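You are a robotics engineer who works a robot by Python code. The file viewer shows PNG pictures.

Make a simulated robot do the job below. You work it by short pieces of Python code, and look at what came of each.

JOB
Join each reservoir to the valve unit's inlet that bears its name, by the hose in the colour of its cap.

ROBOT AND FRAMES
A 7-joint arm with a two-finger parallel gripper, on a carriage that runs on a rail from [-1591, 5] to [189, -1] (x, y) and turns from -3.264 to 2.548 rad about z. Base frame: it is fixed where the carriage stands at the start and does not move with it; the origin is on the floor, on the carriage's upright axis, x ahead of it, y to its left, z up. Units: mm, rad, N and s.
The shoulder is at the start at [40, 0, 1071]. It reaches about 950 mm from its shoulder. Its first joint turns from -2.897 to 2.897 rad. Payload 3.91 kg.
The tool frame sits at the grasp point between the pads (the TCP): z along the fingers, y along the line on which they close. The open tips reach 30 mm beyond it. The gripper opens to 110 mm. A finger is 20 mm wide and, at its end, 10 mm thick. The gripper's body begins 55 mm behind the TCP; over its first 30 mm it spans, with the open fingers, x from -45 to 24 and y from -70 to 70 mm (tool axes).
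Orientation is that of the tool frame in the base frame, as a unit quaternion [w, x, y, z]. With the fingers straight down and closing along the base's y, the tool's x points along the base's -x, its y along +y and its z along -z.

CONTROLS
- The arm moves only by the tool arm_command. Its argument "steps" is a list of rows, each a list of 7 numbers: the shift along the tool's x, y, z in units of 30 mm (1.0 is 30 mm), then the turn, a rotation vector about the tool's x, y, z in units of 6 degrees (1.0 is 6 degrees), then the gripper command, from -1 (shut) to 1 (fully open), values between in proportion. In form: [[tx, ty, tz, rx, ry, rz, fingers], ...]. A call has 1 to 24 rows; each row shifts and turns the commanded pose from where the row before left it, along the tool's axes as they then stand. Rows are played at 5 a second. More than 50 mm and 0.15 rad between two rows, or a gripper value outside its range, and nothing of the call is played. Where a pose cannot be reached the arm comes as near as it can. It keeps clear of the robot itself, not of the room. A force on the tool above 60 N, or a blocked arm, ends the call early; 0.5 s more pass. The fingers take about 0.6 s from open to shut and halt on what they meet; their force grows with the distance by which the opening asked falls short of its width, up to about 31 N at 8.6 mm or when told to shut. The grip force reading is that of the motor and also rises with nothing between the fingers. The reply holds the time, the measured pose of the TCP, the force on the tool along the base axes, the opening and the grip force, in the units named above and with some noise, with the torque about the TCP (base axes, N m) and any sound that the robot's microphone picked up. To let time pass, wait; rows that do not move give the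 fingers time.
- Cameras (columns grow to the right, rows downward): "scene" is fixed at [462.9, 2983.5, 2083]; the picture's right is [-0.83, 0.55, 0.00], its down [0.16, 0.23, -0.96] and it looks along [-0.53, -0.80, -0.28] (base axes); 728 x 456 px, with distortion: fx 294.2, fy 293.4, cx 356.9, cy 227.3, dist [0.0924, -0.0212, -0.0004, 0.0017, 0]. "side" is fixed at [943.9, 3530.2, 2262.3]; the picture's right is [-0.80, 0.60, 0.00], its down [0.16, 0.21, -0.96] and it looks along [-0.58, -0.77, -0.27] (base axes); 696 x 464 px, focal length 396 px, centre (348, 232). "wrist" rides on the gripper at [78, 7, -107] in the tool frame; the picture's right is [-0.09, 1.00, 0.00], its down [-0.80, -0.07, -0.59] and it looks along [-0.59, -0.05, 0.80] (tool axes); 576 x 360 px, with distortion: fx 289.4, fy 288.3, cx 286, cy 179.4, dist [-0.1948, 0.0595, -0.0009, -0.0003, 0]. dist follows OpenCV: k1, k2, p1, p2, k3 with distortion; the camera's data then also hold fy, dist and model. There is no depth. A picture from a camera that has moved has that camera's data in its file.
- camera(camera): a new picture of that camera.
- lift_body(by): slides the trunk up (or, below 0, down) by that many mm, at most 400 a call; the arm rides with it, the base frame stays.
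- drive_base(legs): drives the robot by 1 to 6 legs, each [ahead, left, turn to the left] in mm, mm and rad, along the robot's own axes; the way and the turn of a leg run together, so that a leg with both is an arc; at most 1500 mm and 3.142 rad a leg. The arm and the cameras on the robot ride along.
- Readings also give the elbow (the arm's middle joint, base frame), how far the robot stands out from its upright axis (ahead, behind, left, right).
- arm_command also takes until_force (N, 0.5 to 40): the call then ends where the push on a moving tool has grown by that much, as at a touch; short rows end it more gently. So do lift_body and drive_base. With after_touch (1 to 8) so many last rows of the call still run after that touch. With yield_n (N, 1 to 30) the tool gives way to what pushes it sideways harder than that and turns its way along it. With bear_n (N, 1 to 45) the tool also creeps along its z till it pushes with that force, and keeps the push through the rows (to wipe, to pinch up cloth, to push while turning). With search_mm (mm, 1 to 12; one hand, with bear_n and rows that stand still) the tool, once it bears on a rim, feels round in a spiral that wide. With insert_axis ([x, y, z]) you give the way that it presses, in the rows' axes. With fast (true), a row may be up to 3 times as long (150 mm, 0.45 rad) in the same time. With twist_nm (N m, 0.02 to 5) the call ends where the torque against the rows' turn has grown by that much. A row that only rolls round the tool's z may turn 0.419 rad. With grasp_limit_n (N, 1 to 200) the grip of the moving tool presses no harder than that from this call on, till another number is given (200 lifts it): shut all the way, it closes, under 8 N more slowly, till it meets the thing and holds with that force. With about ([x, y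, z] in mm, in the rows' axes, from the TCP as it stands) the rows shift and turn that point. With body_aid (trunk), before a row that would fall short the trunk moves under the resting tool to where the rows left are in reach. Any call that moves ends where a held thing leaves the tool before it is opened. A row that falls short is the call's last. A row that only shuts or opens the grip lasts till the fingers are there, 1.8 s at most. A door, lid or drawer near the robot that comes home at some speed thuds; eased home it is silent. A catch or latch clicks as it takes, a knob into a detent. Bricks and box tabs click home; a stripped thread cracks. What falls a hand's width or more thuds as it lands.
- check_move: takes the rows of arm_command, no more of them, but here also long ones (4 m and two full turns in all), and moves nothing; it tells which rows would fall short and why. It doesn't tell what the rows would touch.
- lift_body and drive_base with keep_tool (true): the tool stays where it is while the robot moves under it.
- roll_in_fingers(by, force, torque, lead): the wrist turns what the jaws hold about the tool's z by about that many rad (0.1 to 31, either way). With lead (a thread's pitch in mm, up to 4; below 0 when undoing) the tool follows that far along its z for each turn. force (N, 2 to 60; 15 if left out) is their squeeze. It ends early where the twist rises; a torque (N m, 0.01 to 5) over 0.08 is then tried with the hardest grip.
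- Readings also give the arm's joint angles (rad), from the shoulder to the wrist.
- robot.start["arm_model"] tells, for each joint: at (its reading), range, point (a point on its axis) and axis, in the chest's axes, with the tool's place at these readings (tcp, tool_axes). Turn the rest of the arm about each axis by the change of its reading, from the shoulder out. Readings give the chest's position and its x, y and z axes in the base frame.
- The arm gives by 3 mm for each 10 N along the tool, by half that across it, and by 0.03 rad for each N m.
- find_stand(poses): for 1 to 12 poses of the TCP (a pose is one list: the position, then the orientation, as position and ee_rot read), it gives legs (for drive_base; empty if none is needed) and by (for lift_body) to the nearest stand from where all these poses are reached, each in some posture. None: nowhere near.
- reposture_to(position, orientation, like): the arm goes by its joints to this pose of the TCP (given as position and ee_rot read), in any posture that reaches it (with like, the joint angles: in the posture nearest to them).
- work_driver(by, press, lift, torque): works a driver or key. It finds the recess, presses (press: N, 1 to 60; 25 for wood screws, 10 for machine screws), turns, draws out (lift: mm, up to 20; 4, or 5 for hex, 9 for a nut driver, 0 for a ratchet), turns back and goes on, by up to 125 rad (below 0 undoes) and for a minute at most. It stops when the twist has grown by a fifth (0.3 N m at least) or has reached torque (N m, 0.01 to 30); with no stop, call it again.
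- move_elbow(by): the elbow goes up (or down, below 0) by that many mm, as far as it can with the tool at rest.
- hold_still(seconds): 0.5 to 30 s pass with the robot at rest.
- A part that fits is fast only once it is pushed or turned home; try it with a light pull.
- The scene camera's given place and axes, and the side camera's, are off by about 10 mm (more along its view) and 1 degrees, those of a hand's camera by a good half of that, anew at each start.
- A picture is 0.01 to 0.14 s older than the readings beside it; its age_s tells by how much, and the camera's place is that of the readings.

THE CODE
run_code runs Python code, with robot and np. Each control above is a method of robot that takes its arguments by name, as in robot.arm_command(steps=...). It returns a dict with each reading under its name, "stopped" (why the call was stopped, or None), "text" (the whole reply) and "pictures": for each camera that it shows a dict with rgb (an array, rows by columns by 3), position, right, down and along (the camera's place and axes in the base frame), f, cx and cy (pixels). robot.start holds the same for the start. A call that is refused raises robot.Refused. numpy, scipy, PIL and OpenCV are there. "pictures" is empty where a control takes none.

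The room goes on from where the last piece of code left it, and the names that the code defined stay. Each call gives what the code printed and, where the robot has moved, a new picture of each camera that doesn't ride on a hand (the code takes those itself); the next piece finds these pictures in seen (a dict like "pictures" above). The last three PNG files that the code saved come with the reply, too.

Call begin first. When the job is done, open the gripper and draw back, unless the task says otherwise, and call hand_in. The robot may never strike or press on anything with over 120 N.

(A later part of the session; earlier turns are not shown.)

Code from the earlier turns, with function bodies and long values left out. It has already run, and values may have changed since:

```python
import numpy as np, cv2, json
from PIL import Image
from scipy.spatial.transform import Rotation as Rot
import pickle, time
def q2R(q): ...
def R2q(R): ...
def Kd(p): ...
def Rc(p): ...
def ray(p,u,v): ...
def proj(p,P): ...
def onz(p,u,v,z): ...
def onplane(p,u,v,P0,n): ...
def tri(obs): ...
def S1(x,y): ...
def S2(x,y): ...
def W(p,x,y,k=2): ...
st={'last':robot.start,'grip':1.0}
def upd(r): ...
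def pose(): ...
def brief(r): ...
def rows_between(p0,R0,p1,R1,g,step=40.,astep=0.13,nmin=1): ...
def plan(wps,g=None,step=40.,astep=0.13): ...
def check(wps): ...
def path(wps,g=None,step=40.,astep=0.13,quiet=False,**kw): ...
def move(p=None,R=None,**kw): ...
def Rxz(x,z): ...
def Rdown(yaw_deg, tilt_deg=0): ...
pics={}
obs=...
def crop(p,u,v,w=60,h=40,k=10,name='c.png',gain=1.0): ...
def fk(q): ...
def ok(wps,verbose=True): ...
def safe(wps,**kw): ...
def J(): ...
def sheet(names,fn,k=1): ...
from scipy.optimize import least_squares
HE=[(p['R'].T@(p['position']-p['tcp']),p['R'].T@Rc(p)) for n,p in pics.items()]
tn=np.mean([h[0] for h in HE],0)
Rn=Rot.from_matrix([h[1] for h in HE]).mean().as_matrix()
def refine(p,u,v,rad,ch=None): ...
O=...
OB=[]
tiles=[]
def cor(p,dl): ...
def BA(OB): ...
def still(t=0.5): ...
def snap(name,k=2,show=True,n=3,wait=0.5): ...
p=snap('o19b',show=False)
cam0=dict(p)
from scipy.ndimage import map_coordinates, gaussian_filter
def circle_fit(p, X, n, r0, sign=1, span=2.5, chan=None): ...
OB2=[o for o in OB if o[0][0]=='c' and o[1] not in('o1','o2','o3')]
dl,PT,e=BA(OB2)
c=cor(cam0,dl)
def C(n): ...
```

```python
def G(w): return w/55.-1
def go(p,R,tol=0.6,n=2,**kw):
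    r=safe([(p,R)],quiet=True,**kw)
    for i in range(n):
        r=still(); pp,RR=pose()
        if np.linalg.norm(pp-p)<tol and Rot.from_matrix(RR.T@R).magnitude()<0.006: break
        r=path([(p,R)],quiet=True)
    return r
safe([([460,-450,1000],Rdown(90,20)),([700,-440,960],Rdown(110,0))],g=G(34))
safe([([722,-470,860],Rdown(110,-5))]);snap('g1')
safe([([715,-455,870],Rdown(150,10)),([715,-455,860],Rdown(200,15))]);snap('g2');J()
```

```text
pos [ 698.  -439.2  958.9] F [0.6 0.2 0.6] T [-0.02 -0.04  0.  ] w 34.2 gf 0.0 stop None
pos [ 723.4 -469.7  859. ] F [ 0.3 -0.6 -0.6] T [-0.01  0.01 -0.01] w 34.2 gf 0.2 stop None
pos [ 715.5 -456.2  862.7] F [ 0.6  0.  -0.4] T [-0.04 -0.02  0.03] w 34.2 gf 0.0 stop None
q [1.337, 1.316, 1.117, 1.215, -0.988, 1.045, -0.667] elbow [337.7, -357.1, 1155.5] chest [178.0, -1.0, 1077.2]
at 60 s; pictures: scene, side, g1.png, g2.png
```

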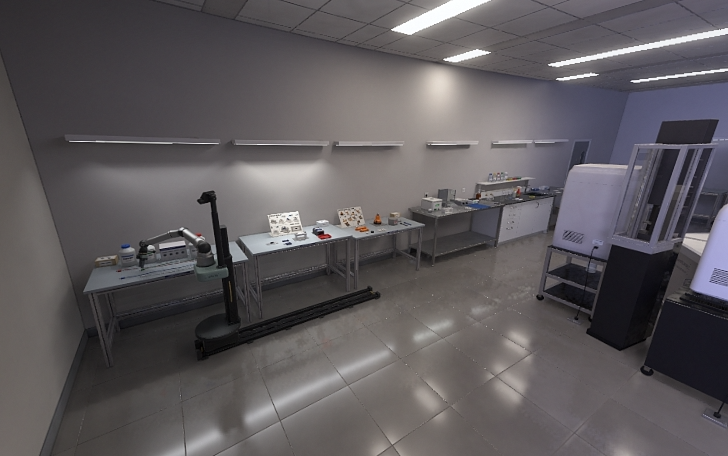

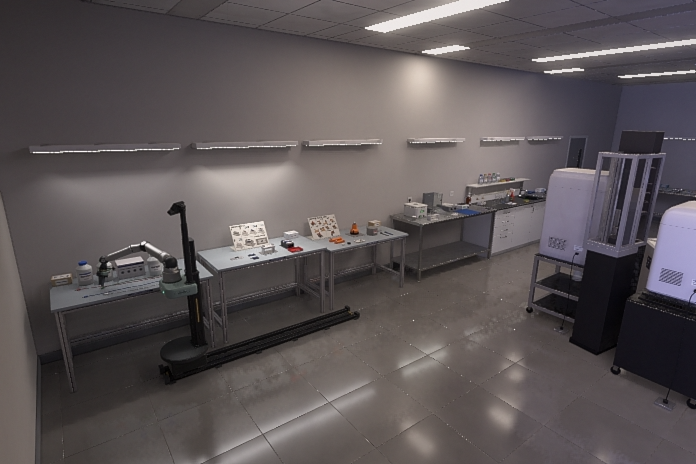

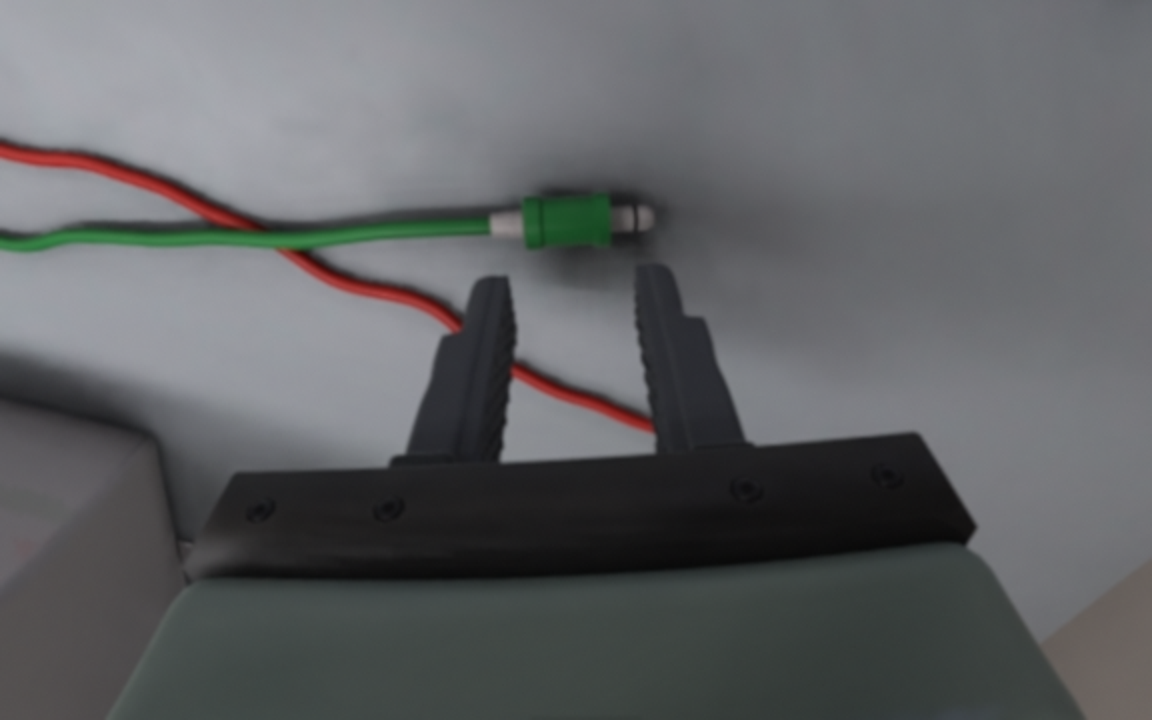

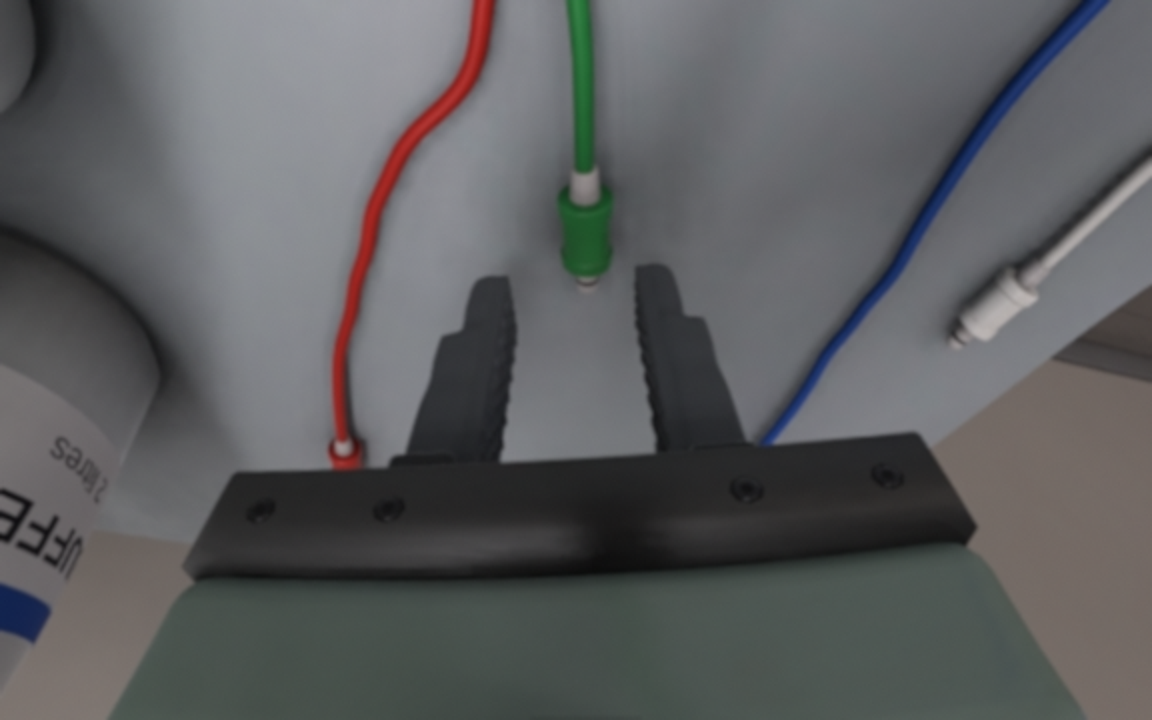

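```python
go(np.array([715,-395,842.]),Rdown(200,15))
print(pose()[0])
r=path([([715,-395,815],Rdown(200,15))],step=2,until_force=3);print(r['text'])
pp,RR=pose();print('corner',pp+RR@[10,0,30])
r=still();brief(r);pp,RR=pose();print('corner',pp+RR@[10,0,30],pp+RR@[10,17,30],pp+RR@[10,-17,30])
move([715,-395,860],Rdown(200,15))
crop(pics['g1'],285,110,55,25,10,'c1.png',1.7)
```

```text
[ 716.7 -392.9  842.3]
pos [ 715.9 -393.7  831.3] F [-0.5  0.   0.1] T [ 0.03 -0.01 -0.02] w 34.2 gf 0.1 stop stopped in row 8: the force on the tool changed by as much as was asked; the commanded pose now lies on the row's line, as far along as the tool got
clock: 64.6
position: [715.9, -393.7, 831.3]
ee_rot: [0.129, -0.172, 0.976, 0.023]
wrist_force: [-0.5, 0.0, 0.1]
ft_torque: [0.03, -0.01, -0.02]
grip_width: 34.2
grasp_force: 0.1
joint angles: [1.337, 1.267, 1.063, 1.429, -1.025, 0.904, -0.501]
elbow: [337.4, -352.6, 1166.2]
joints allow a turn about the tool's z of: [4.712, -2.618]
trunk travel left (down, up): [-515.0, 75.0]
robot x, y, heading: [177.0, -4.6, -0.004]
stands out: [569.0, 1980.0, 222.0, 462.0]
chest position: [179.5, -0.7, 1071.5]
chest axes: [[1.0, -0.0016, 0.0], [0.0016, 1.0, 0.0], [0.0, 0.0, 1.0]]
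stopped in row 8: the force on the tool changed by as much as was asked; the commanded pose now lies on the row's line, as far along as the tool got
corner [ 714.147 -394.32   799.732]
pos [ 715.6 -393.8  831.3] F [ 0.2 -1.1 -0.7] T [ 0.   -0.02  0.01] w 34.2 gf 0.0 stop None
   > mean force: [-0.29, 0.42, -0.03]
corner [ 713.847 -394.42   799.732] [ 708.034 -378.445  799.741] [ 719.659 -410.396  799.723]
pos [ 717.5 -393.9  857. ] F [ 0.4  0.6 -0.3] T [-0.02  0.   -0.03] w 34.2 gf 0.2 stop None
at 67 s; pictures: scene, side, c1.png
```

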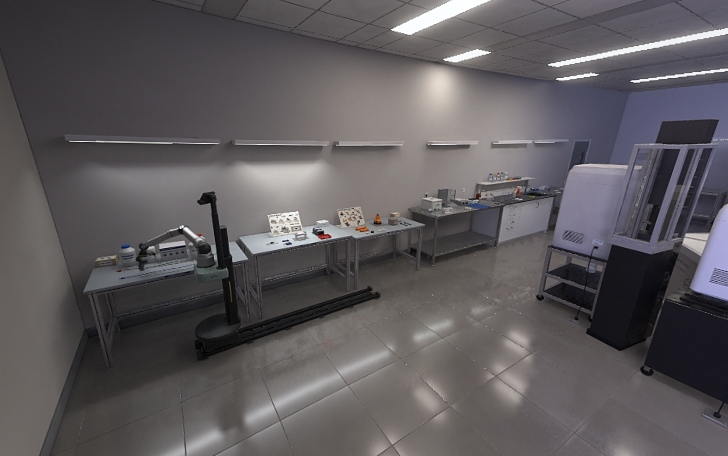

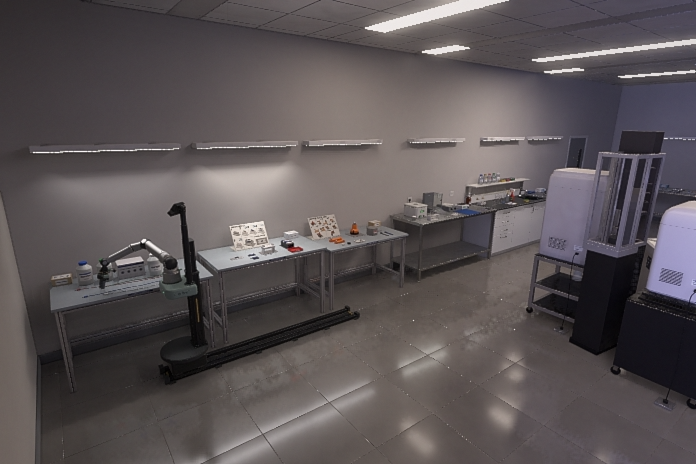

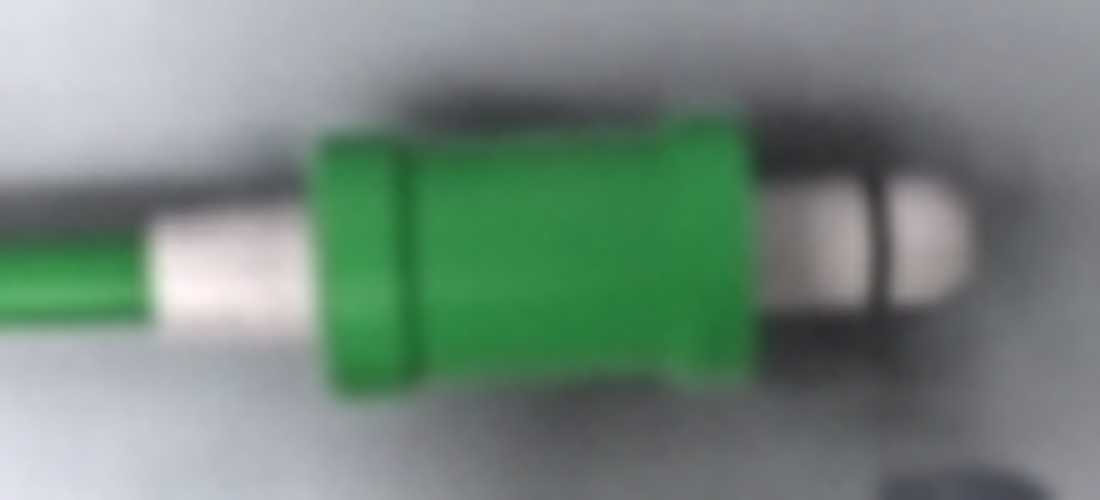

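```python
def rel(d,n=1,extra=0,g=None,**kw):
    if g is not None: st['grip']=g
    _,R=pose();t=R.T@np.array(d,float)/30/n
    rows=[[*map(float,t),0,0,0,float(st['grip'])]]*n+[[0,0,0,0,0,0,float(st['grip'])]]*extra
    return upd(robot.arm_command(steps=rows,**kw))
print(still()['position'])
for d in ([0,0,0],[0,0,10],[0,0,1],[0,0,-1],[0,0,-10],[10,0,0],[-1,0,0],[-1,0,0],[-8,0,0],[0,5,0],[0,-5,0]):
    r=rel(d);a=r['position'];r=still();print(d,a,r['position'],r['chest position'])
def cp(n,x,y,u0,v0,k=10): return (C(n),u0+(x+.5)/k-.5,v0+(y+.5)/k-.5)
for nm,x,y in [('rearT',322,135),('rearB',335,397),('frontT',745,115),('frontB',752,380),('tip',975,238),('fer',150,275),('wT',540,138),('wB',545,377),('c1',410,135),('c2',665,120),('tT',820,180),('tB',822,310)]:
    print(nm,onz(*cp('g1',x,y,230,85),808.5))
```

```text
[716.2, -394.6, 858.1]
[0, 0, 0] [716.2, -394.6, 858.1] [716.2, -394.6, 858.1] [179.5, -0.6, 1071.5]
[0, 0, 10] [715.5, -393.9, 869.0] [715.6, -393.8, 868.7] [179.5, -0.6, 1071.5]
[0, 0, 1] [716.9, -396.5, 869.3] [716.8, -396.6, 869.2] [179.5, -0.6, 1071.5]
[0, 0, -1] [716.8, -396.5, 869.2] [716.8, -396.5, 869.2] [179.5, -0.6, 1071.5]
[0, 0, -10] [716.0, -394.9, 859.1] [715.9, -394.9, 859.3] [179.5, -0.6, 1071.5]
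[10, 0, 0] [727.0, -396.1, 860.1] [727.2, -395.8, 859.8] [179.5, -0.6, 1071.5]
[-1, 0, 0] [725.3, -395.6, 858.3] [725.4, -395.8, 858.3] [179.5, -0.6, 1071.5]
[-1, 0, 0] [723.8, -396.1, 857.9] [724.0, -396.1, 857.9] [179.5, -0.6, 1071.5]
[-8, 0, 0] [715.0, -394.9, 858.3] [714.6, -395.0, 858.6] [178.7, -0.2, 1071.7]
[0, 5, 0] [715.0, -391.1, 859.1] [715.0, -391.1, 859.1] [178.7, -0.2, 1071.7]
[0, -5, 0] [715.3, -395.9, 859.2] [715.3, -395.8, 859.2] [178.7, -0.2, 1071.7]
rearT [ 700.746 -449.39   808.5  ]
rearB [ 705.45  -465.691  808.5  ]
frontT [ 725.08  -441.418  808.5  ]
frontB [ 730.484 -457.622  808.5  ]
tip [ 741.01  -444.929  808.5  ]
fer [ 692.46  -460.795  808.5  ]
wT [ 713.539 -446.125  808.5  ]
wB [ 717.886 -460.919  808.5  ]
c1 [ 705.899 -448.01   808.5  ]
c2 [ 720.517 -443.026  808.5  ]
tT [ 730.672 -444.06   808.5  ]
tB [ 733.324 -452.003  808.5  ]
at 78 s; pictures: scene, side
```

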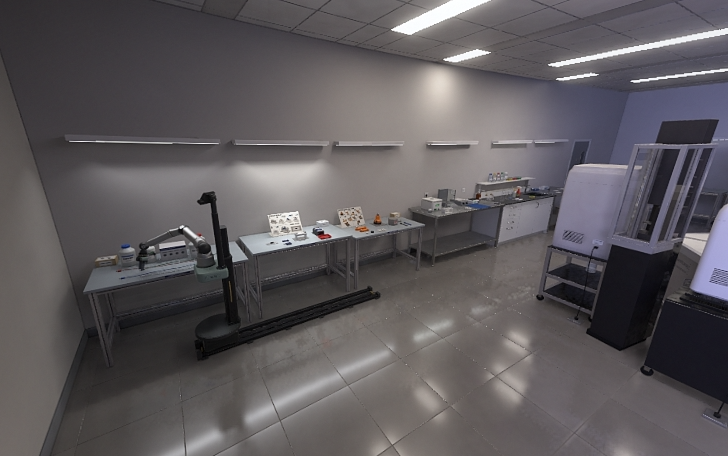

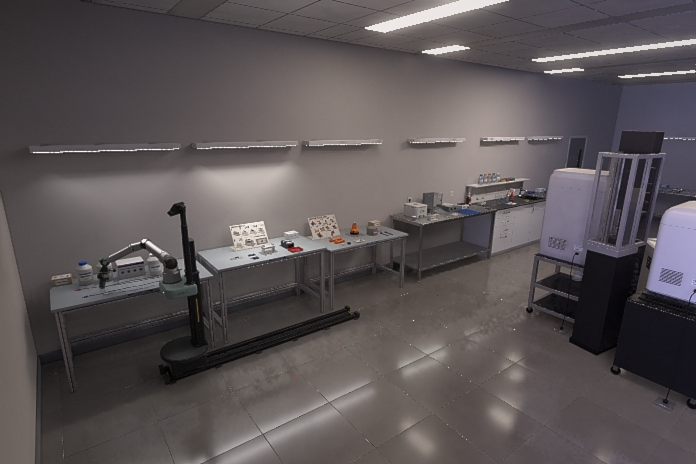

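```python
from scipy.optimize import minimize
TABLE=799.8;ZP=TABLE+8.5
SEG=[(-13,-7.7,8.5),(-7.7,7.7,7.7),(7.7,13,8.5)]
ALL=SEG+[(-23.5,-13,4.0),(13,24,4.1),(24,27,2.8)]
def circ(c,a,s_,r,n=40):
    a=a/np.linalg.norm(a);e1=np.cross(a,[0.1,0.2,1.]) if abs(a[2])<.9 else np.cross(a,[1.,0,0]);e1/=np.linalg.norm(e1);e2=np.cross(a,e1)
    t=np.linspace(0,2*np.pi,n,endpoint=False)[:,None];return c+a*s_+r*(np.cos(t)*e1+np.sin(t)*e2)
def overlay(cam,c,a,name='ov.png',w=45,h=45,k=8,gain=1.6,extra=()):
    uv=proj(cam,c)[0];im,(u0,v0)=crop(cam,uv[0],uv[1],w,h,k,None,gain);im=im.copy()
    f=lambda P_:((proj(cam,P_)-[u0,v0]+.5)*k-.5).round().astype(np.int32)
    for s0,s1,r in ALL:
        hull=cv2.convexHull(f(np.vstack([circ(c,a,s0,r),circ(c,a,s1,r)])));cv2.polylines(im,[hull],True,(255,255,0),1,cv2.LINE_AA)
    for X in extra: cv2.drawMarker(im,tuple(map(int,f(X)[0])),(255,0,255),cv2.MARKER_CROSS,14)
    if name: Image.fromarray(im).save(name)
    return im
def colmask(rgb,col):
    im=rgb.astype(float)+4;r,g,b=im[...,0],im[...,1],im[...,2]
    d={'g':g-(r+b)/2,'r':r-(g+b)/2,'b':b-(r+g)/2}[col];return d
def render(cam,c,a,u0,v0,w,h,ss=4,hose=True):
    im=np.zeros((h*ss,w*ss),np.uint8)
    f=lambda P_:(((proj(cam,P_)-[u0,v0]+.5)*ss-.5)*16).round().astype(np.int32)
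    segs=[(s0,s1,r,255) for s0,s1,r in SEG]+[(-23.5,-13,4.0,0)]
    behind=(cam['position']-c)@a<-13
    if not behind: segs=segs[::-1]
    for s0,s1,r,val in segs:
        cv2.fillConvexPoly(im,cv2.convexHull(f(np.vstack([circ(c,a,s0,r,24),circ(c,a,s1,r,24)]))),val,cv2.LINE_8,4)
    if hose: cv2.fillConvexPoly(im,cv2.convexHull(f(np.vstack([circ(c,a,-23.5,2.7,24),circ(c,a,-32,2.7,24)]))),255,cv2.LINE_8,4)
    return gaussian_filter(cv2.resize(im.astype(np.float32)/255,(w,h),interpolation=cv2.INTER_AREA),1.0)
def fitplug(cam,col,mk,x0,steps):
    c,a=mk(x0);uv=proj(cam,c)[0];sc_=289/np.linalg.norm(c-cam['position']);hw=int(32*sc_)
    u0=int(max(0,uv[0]-hw));v0=int(max(0,uv[1]-hw));d=colmask(cam['rgb'],col)[v0:v0+2*hw,u0:u0+2*hw]
    h,w=d.shape;x=np.array(x0,float)
    for it in range(3):
        m=render(cam,*mk(x),u0,v0,w,h);roi=cv2.dilate((m>.5).astype(np.uint8),np.ones((3,3)),iterations=[10,4,3][it])>0
        hi=np.percentile(d[roi],70 if it else 85);lo=np.percentile(d[roi],8);t=np.clip((d-lo)/(hi-lo),0,1)
        cost=lambda x:(((render(cam,*mk(x),u0,v0,w,h)-t)[roi])**2).sum()
        s_=minimize(cost,x,method='Nelder-Mead',options=dict(initial_simplex=np.vstack([x,x+np.diag(steps)/(1+it)]),xatol=.02,fatol=.01,maxfev=250));x=s_.x
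    return x,s_.fun/roi.sum()
def mk_table(x): return np.array([x[0],x[1],ZP]),np.array([np.cos(np.radians(x[2])),np.sin(np.radians(x[2])),0])
t0=time.time();ims=[]
for n in('g1','g2'):
    x,e=fitplug(C(n),'g',mk_table,[715.4,-453.5,18],[2,2,5]);print(n,x,e);ims.append(overlay(C(n),*mk_table(x),name=None,k=6))
print(time.time()-t0);Image.fromarray(np.hstack(ims)).save('ov.png')
```

```text
g1 [ 715.255 -453.567   18.183] 0.022681488362852564
g2 [ 715.526 -451.202   17.815] 0.03830693140067772
1.751018762588501
at 78 s; pictures: ov.png
```

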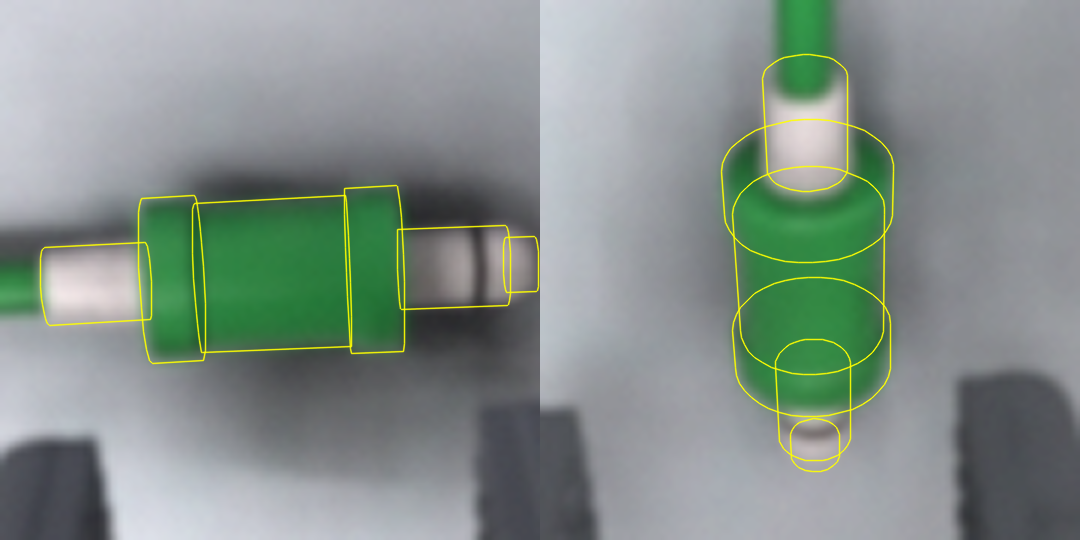

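```python
HE=[(p['R'].T@(p['position']-p['tcp']),p['R'].T@Rc(p)) for n,p in pics.items() if 'allpos' in p]
tn=np.mean([h[0] for h in HE],0);Rn=Rot.from_matrix([h[1] for h in HE]).mean().as_matrix()
print(tn,np.std([h[0] for h in HE],0))
cam0['position']=tn;cam0['right'],cam0['down'],cam0['along']=Rn.T
FING=[([10,-55,30],(190.2,143.0)),([-10,-55,30],(197.9,169.2)),([10,55,30],(383.4,128.3)),([-10,55,30],(380.2,156.8)),([10,-17.1,30],(253.8,138.0)),([10,17.1,30],(317.7,132.6))]
def BA2(OB):
    keys=sorted(set(o[0] for o in OB));names=sorted(set(o[1] for o in OB));nk=len(keys)
    X0=np.concatenate([PT[k] for k in keys])
    def res(x):
        out=[];cs={}
        for j,n in enumerate(names):
            cs[n]=cor(pics[n],x[:6]);cs[n]['position']=cs[n]['position']+x[8+3*nk+3*j:11+3*nk+3*j]
        for k,n,u,v in OB:
            i=keys.index(k);out+=list((proj(cs[n],x[8+3*i:11+3*i])[0]-[u,v])/0.25)
        c=cor(cam0,x[:6])
        for X,uv in FING: out+=list((proj(c,[X[0]*(1+x[6]/10),X[1],X[2]+x[7]])[0]-uv)/0.5)
        ii=[x[8+3*keys.index(k):11+3*keys.index(k)] for k in('iW','iB','iE','iS')]
        out+=list((ii[0]-2*ii[1]+ii[2])/.05)+list((ii[1]-2*ii[2]+ii[3])/.05)+[(ii[0][2]-ii[3][2])/.1]
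        cz=np.array([x[10+3*keys.index(k)] for k in('cW','cB','cR','cG')]);out+=list((cz-cz.mean())/.3)
        return np.r_[out,x[:3]/10,x[3:6]/0.02,x[6]/.7,x[7]/.5,x[8+3*nk:]/0.7]
    x0=np.r_[dl,0,0,X0,np.zeros(3*len(names))];xs=np.ones(len(x0));xs[3:6]=.003
    s_=least_squares(res,x0,loss='soft_l1',f_scale=2,x_scale=xs)
    print('dl',s_.x[:3],np.degrees(s_.x[3:6]),s_.x[6:8],'pose noise',s_.x[8+3*nk:].std())
    return s_.x[:6],{k:s_.x[8+3*i:11+3*i] for i,k in enumerate(keys)}
dl,PT=BA2(OB2)
for k,v in PT.items():print(k,v)
camT=cor(cam0,dl);print(camT['position'],[np.round(proj(camT,X)[0]-uv,1) for X,uv in FING])
for n in('g1','g2'): print(fitplug(C(n),'g',mk_table,[715.4,-453.5,18],[2,2,5]))
TILT=15.
def grasp_pose(x,h=0.,back=1.0,tilt=None):
    tilt=TILT if tilt is None else tilt
    c,a=mk_table(x);R=Rdown(x[2]+180,tilt);t=np.radians(tilt)
    zg=(30*np.cos(t)+10*np.sin(t)+0.8-8.5)/np.cos(t)
    return c-a*back-R@[0,0,zg]+[0,0,h],R
xg=np.array([715.3,-452.5,18.])
go(*grasp_pose(xg,22));snap('g3')
xg,e=fitplug(C('g3'),'g',mk_table,xg,[2,2,5]);print(xg,e,pose()[0],grasp_pose(xg,22)[0])
```

```text
[  77.109    6.864 -106.588] [0.681 0.967 0.95 ]
dl [ -1.039  -0.882 -10.311] [ 0.135  0.307 -0.162] [-0.681 -0.711] pose noise 0.5389387363802921
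cB [ 822.768 -678.932 1010.184]
cG [ 662.577 -667.121 1010.028]
cR [ 198.424 -722.94  1010.02 ]
cW [ 247.879 -566.318 1010.474]
iB [ 421.75  -590.36   870.133]
iE [ 473.059 -590.604  870.13 ]
iS [ 524.369 -590.846  870.125]
iW [ 370.441 -590.115  870.136]
[  84.016    6.44  -114.353] [array([-0.1, -1.6]), array([0.8, 0.5]), array([-0.6, -1.3]), array([-0.8,  0.2]), array([ 0.8, -2.3]), array([-2. , -1.5])]
(array([ 715.302, -453.485,   17.971]), np.float64(0.025637828496412496))
(array([ 715.43 , -451.288,   17.14 ]), np.float64(0.04112783195133099))
[ 715.391 -450.57    17.635] 0.040210525732624965 [ 709.6 -453.7  852.9] [ 708.343 -452.81   854.166]
at 81 s; pictures: scene, side, g3.png
```

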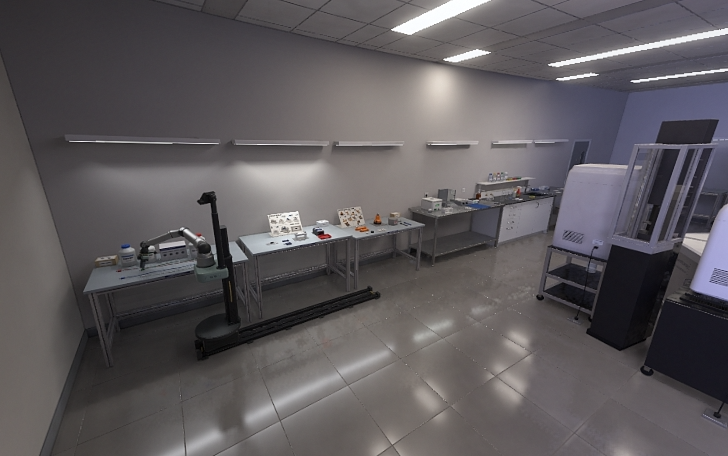

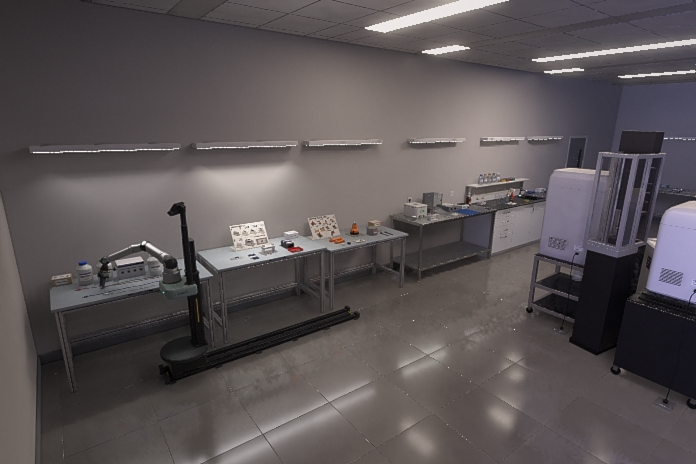

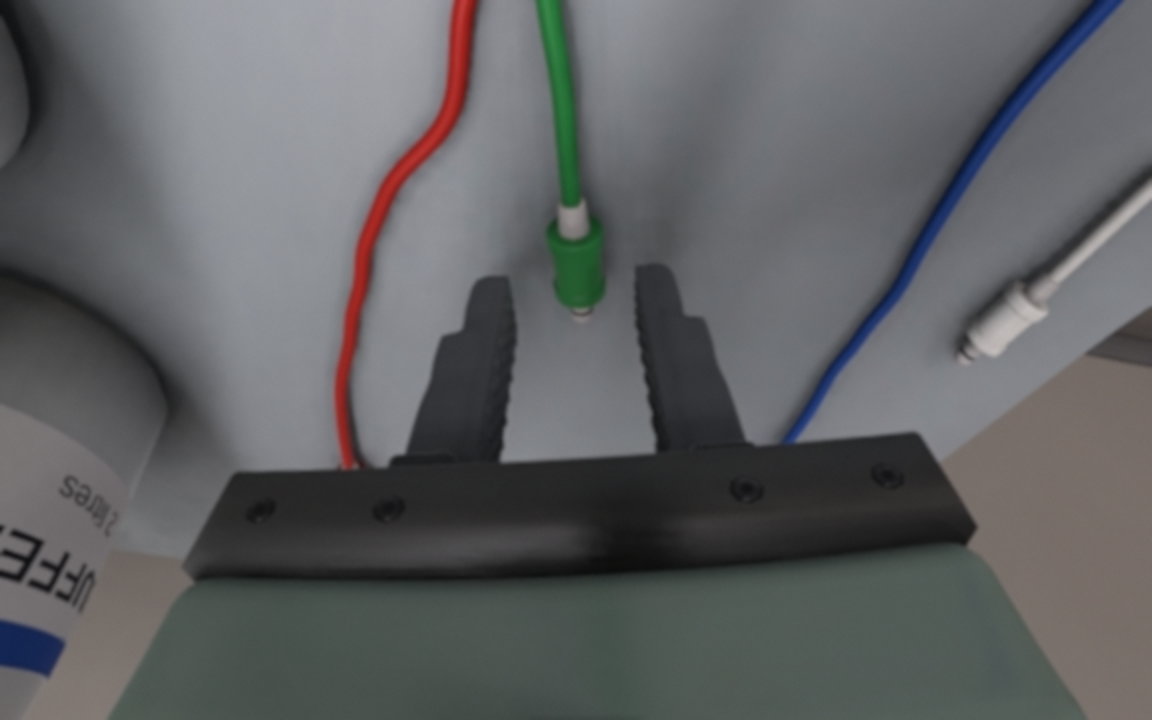

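```python
xg=np.array([715.0,-450.9,17.8])
pg,Rg=grasp_pose(xg,0)
path([(pg+[0,0,6],Rg)],step=6,until_force=4);still()
r=path([(pg+[0,0,-4],Rg)],step=1.5,until_force=3)
r=still();brief(r);print(pg)
snap('g4')
x,e=fitplug(C('g4'),'g',mk_table,xg,[1,1,3]);pp,RR=pose();c,a=mk_table(x);print(x,e,'in tool',RR.T@(c-pp),RR.T@a)
overlay(C('g4'),c,a);
```

```text
pos [ 707.6 -455.1  838.3] F [ 0.2  0.4 -0.2] T [ 0.    0.01 -0.03] w 34.2 gf 0.1 stop None
pos [ 710.1 -454.   831.9] F [-0.9  0.2  0. ] T [ 0.02 -0.03  0.01] w 34.2 gf 0.0 stop stopped in row 8: the force on the tool changed by as much as was asked; the commanded pose now lies on the row's line, as far along as the tool got
pos [ 710.1 -454.   831.9] F [-0.2  0.3 -0.2] T [ 0.02 -0.05  0.03] w 34.2 gf 0.0 stop None
   > mean force: [-0.63, 0.03, 0.09]
[ 707.959 -453.161  832.166]
[ 715.172 -451.873   17.676] 0.048060498580958594 in tool [ 0.87   0.451 24.213] [-0.965  0.001  0.261]
at 86 s; pictures: scene, side, g4.png, ov.png
```

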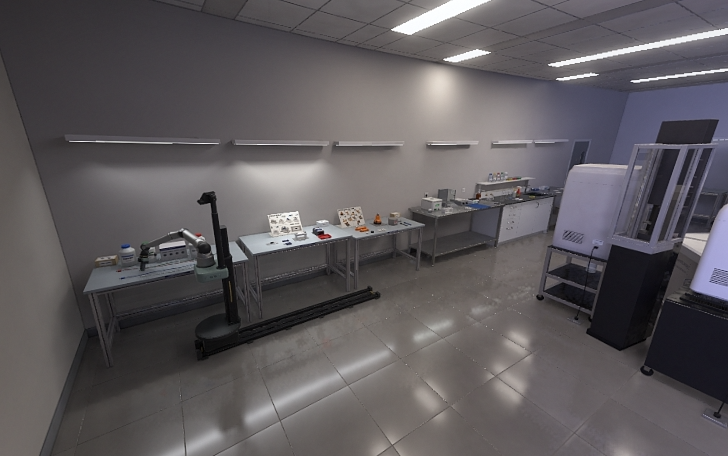

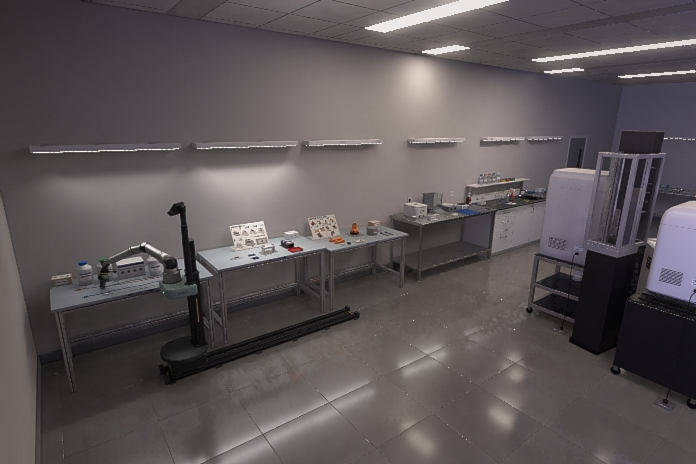

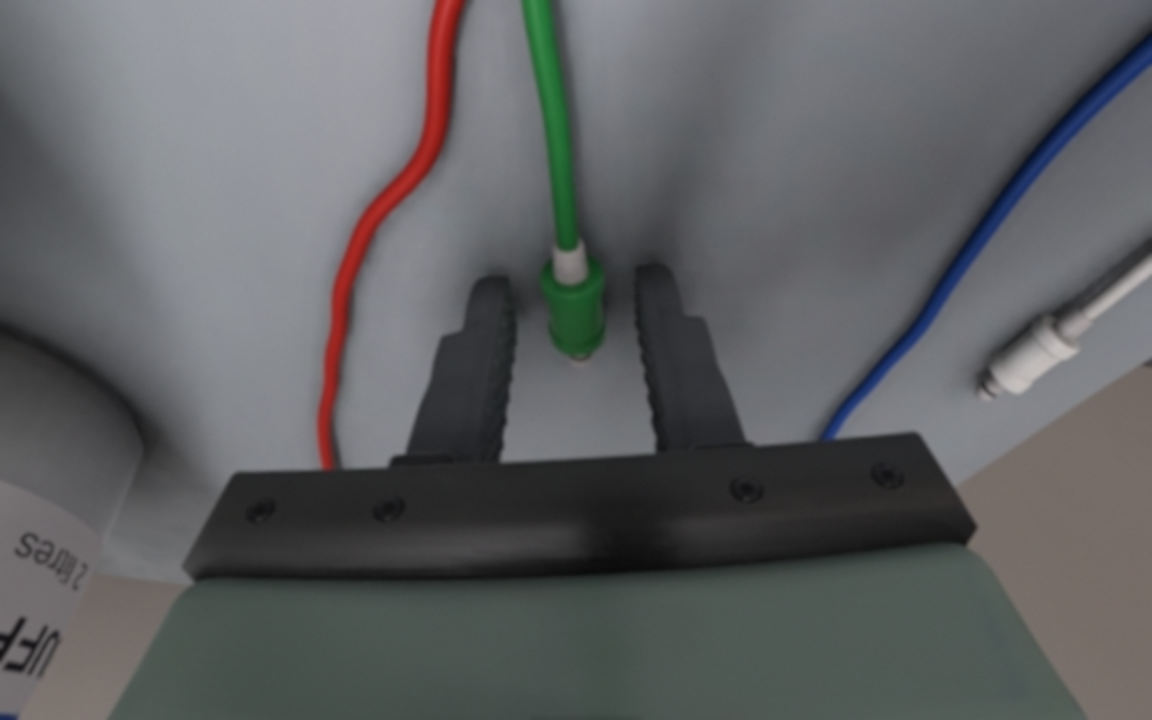

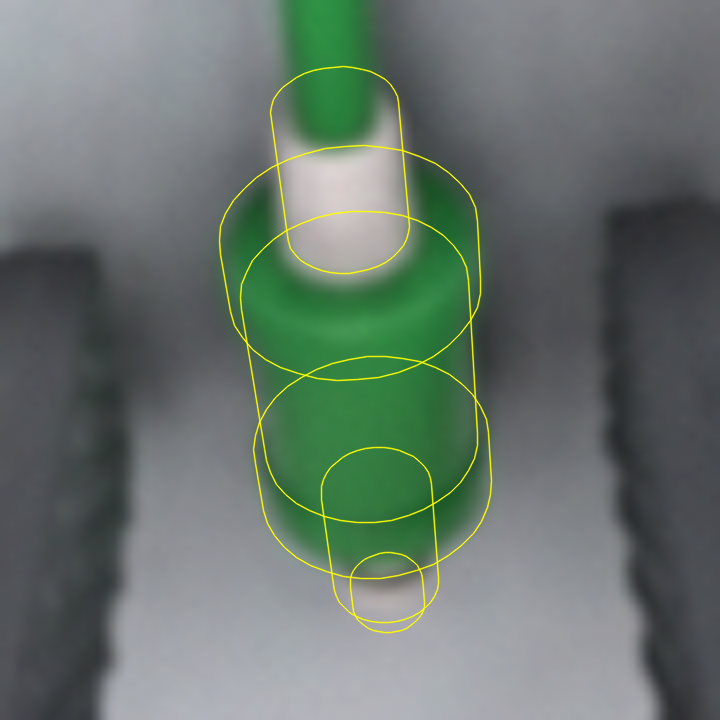

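```python
rel(-a*2.3+np.array([0,0,0.3]));still()
snap('g5',show=False)
x,e=fitplug(C('g5'),'g',mk_table,xg,[1,1,3]);pp,RR=pose();c,a=mk_table(x);print(x,e,'in tool',RR.T@(c-pp),RR.T@a,pp)
def grip(g,n=1,**kw):
    st['grip']=g;r=upd(robot.arm_command(steps=[[0,0,0,0,0,0,float(g)]]*n,**kw));return r
r=grip(-1,3);brief(r);r=still();brief(r)
snap('g6',show=False)
r=rel([0,0,30],3);brief(r);snap('g7')
def mk_hand(x):
    t=np.radians(x[2]);return np.array([x[0],x[3],x[1]]),np.array([-np.cos(t),0,np.sin(t)])
def TC(n):
    q=dict(camT);q['rgb']=pics[n]['rgb'];return q
ims=[overlay(TC(n),RR.T@(c-pp)*[1,0,1],RR.T@a,name=None,k=4) for n in('g5','g6','g7')]
Image.fromarray(np.hstack(ims)).save('ov.png')
```

```text
[ 714.891 -452.106   17.629] 0.042258902103116655 in tool [-0.142 -0.897 26.142] [-0.965 -0.     0.261] [ 708.  -453.4  833.5]
pos [ 708.  -453.3  833.5] F [0.2 0.3 0.4] T [-0.03  0.06 -0.02] w 14.5 gf 31.0 stop None
   > mean force: [-0.01, -0.05, -0.02]
pos [ 708.  -453.3  833.5] F [ 0.2 -1.  -0.7] T [-0.02 -0.01 -0.01] w 14.5 gf 31.7 stop None
   > mean force: [-0.21, -0.46, -0.07]
pos [ 709.  -454.1  862.4] F [0.2 0.3 0.3] T [ 0.03  0.01 -0.01] w 0.0 gf 22.3 stop None
at 91 s; pictures: scene, side, g7.png, ov.png
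```

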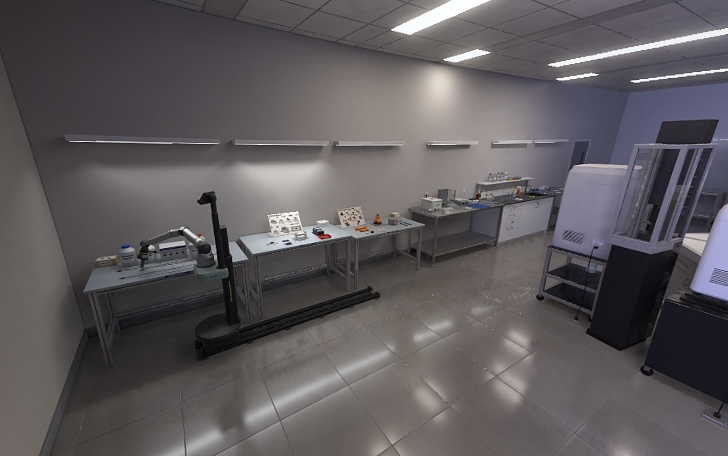

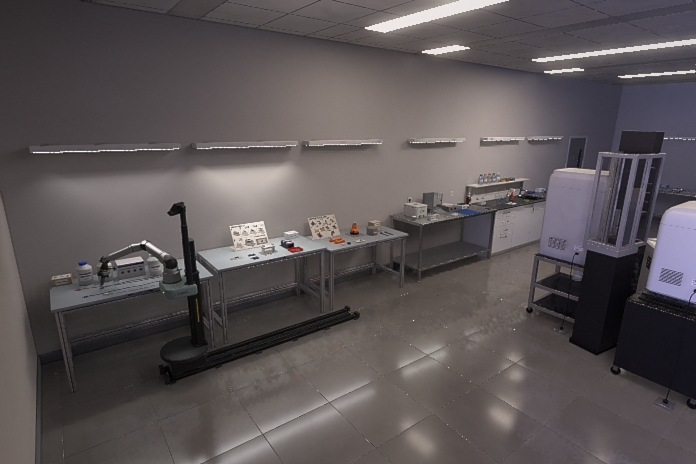

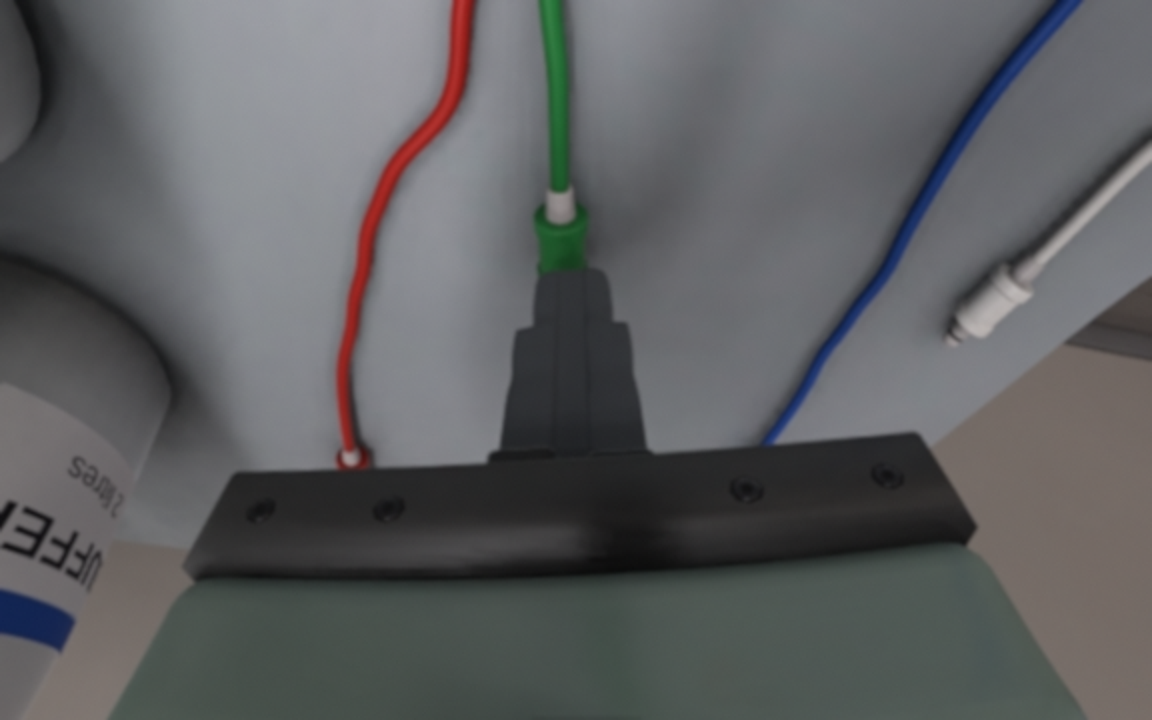

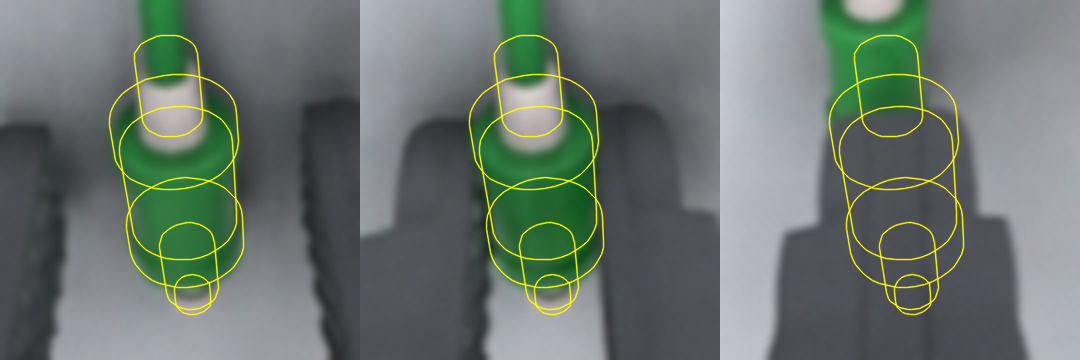

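```python
grip(G(32),2)
TILT=10.
go(*grasp_pose(xg,18,0.5));snap('g8',show=False)
xg,e=fitplug(C('g8'),'g',mk_table,xg,[2,2,5]);print(xg,e)
pg,Rg=grasp_pose(xg,0,0.5)
path([(pg+[0,0,4],Rg)],step=6,until_force=4);still()
r=upd(robot.arm_command(steps=[[0,0,0,0,0,0,st['grip']]]*6,bear_n=5));print(r['text']);print(pg)
r=still();brief(r)
snap('g9',show=False)
x,e=fitplug(C('g9'),'g',mk_table,xg,[1,1,3]);pp,RR=pose();c,a=mk_table(x);print(x,e,'in tool',RR.T@(c-pp),RR.T@a,'corner',pp+RR@[10,0,30])
overlay(C('g9'),c,a);
```

```text
[ 717.771 -453.369   13.931] 0.03735243180987636
pos [ 712.3 -453.   837.2] F [-0.4  0.1  0.1] T [0.01 0.02 0.  ] w 32.2 gf 0.0 stop None
clock: 97.6
position: [713.4, -453.5, 830.6]
ee_rot: [0.084, -0.122, 0.989, 0.01]
wrist_force: [-1.1, 0.0, 6.4]
mean force: [-0.17, 0.07, 1.76]
ft_torque: [-0.06, 0.05, 0.0]
grip_width: 32.2
grasp_force: 0.1
joint angles: [1.262, 1.293, 0.993, 1.199, -0.969, 1.023, -0.545]
elbow: [362.3, -344.7, 1157.5]
joints allow a turn about the tool's z of: [4.538, -2.443]
trunk travel left (down, up): [-517.0, 73.0]
robot x, y, heading: [177.0, -4.6, -0.004]
stands out: [573.0, 1980.0, 223.0, 516.0]
chest position: [178.0, -0.5, 1073.2]
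chest axes: [[1.0, -0.0016, 0.0004], [0.0016, 1.0, -0.0002], [-0.0004, 0.0002, 1.0]]
[ 713.25  -454.491  831.881]
pos [ 713.4 -453.5  830.5] F [-1.4 -1.1  5.6] T [-0.02  0.07  0.04] w 32.2 gf 0.1 stop None
   > mean force: [-1.17, -0.75, 6.23]
[ 717.234 -455.236   13.839] 0.04516890240513728 in tool [ 0.497 -2.644 22.435] [-0.986 -0.004  0.169] corner [ 708.742 -454.627  799.242]
at 99 s; pictures: scene, side, ov.png
```

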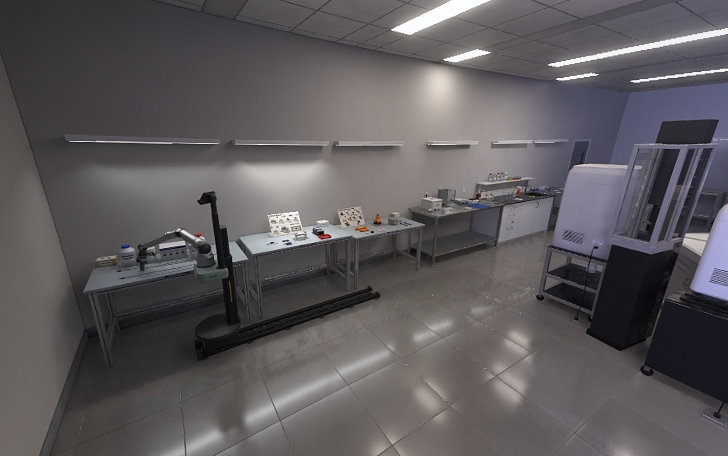

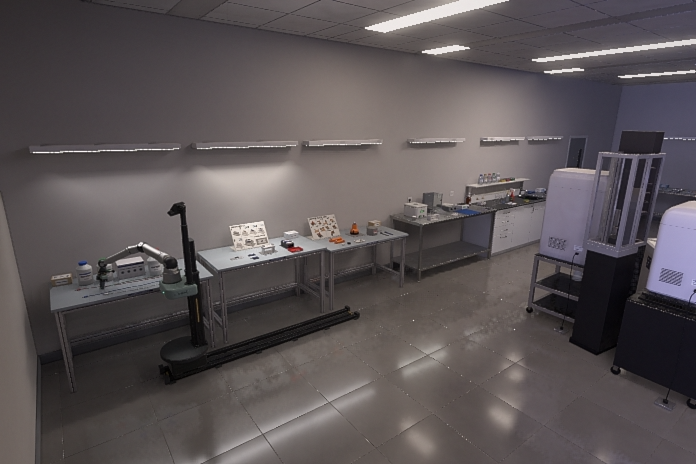

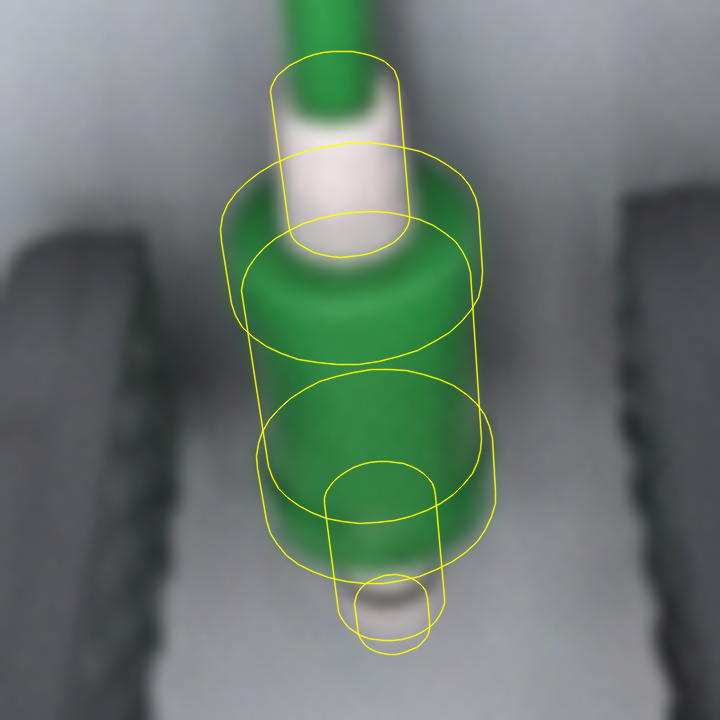

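```python
r=grip(st['grip'],5,bear_n=2);brief(r)
r=grip(-1,3);brief(r);r=still();brief(r)
snap('g10',show=False)
for i,dz in enumerate((3,5,10,15)):
    r=rel([0,0,dz],3);r=still();print(r['position'],r['grip_width'],r['grasp_force'])
    snap('g1%d'%(i+1),show=False,wait=0)
cH=RR.T@(c-pp)*[1,0,1];aH=RR.T@a*[1,0,1]
ims=[overlay(TC(n),cH,aH,name=None,k=4) for n in('g9','g10','g11','g12','g13','g14')]
Image.fromarray(np.vstack([np.hstack(ims[:3]),np.hstack(ims[3:])])).save('ov.png')
```

```text
pos [ 713.3 -453.5  830.6] F [-0.1  0.3  3. ] T [-0.05 -0.03 -0.02] w 32.2 gf 0.1 stop None
   > mean force: [-0.22, 0.05, 2.59]
pos [ 713.2 -453.5  830.8] F [ 0.5 -0.1  4.3] T [ 0.04 -0.02 -0.04] w 14.6 gf 31.3 stop None
   > mean force: [-0.39, 0.05, 3.05]
pos [ 713.2 -453.5  830.8] F [ 0.4 -0.1  2.9] T [ 0.03 -0.03  0.01] w 14.6 gf 31.4 stop None
   > mean force: [-0.57, 0.09, 3.45]
[713.7, -452.5, 833.1] 14.6 30.6
[713.8, -452.5, 838.4] 14.6 30.8
[713.4, -454.2, 848.5] 14.6 31.1
[713.9, -453.2, 862.5] 14.6 30.9
at 107 s; pictures: scene, side, ov.png
```

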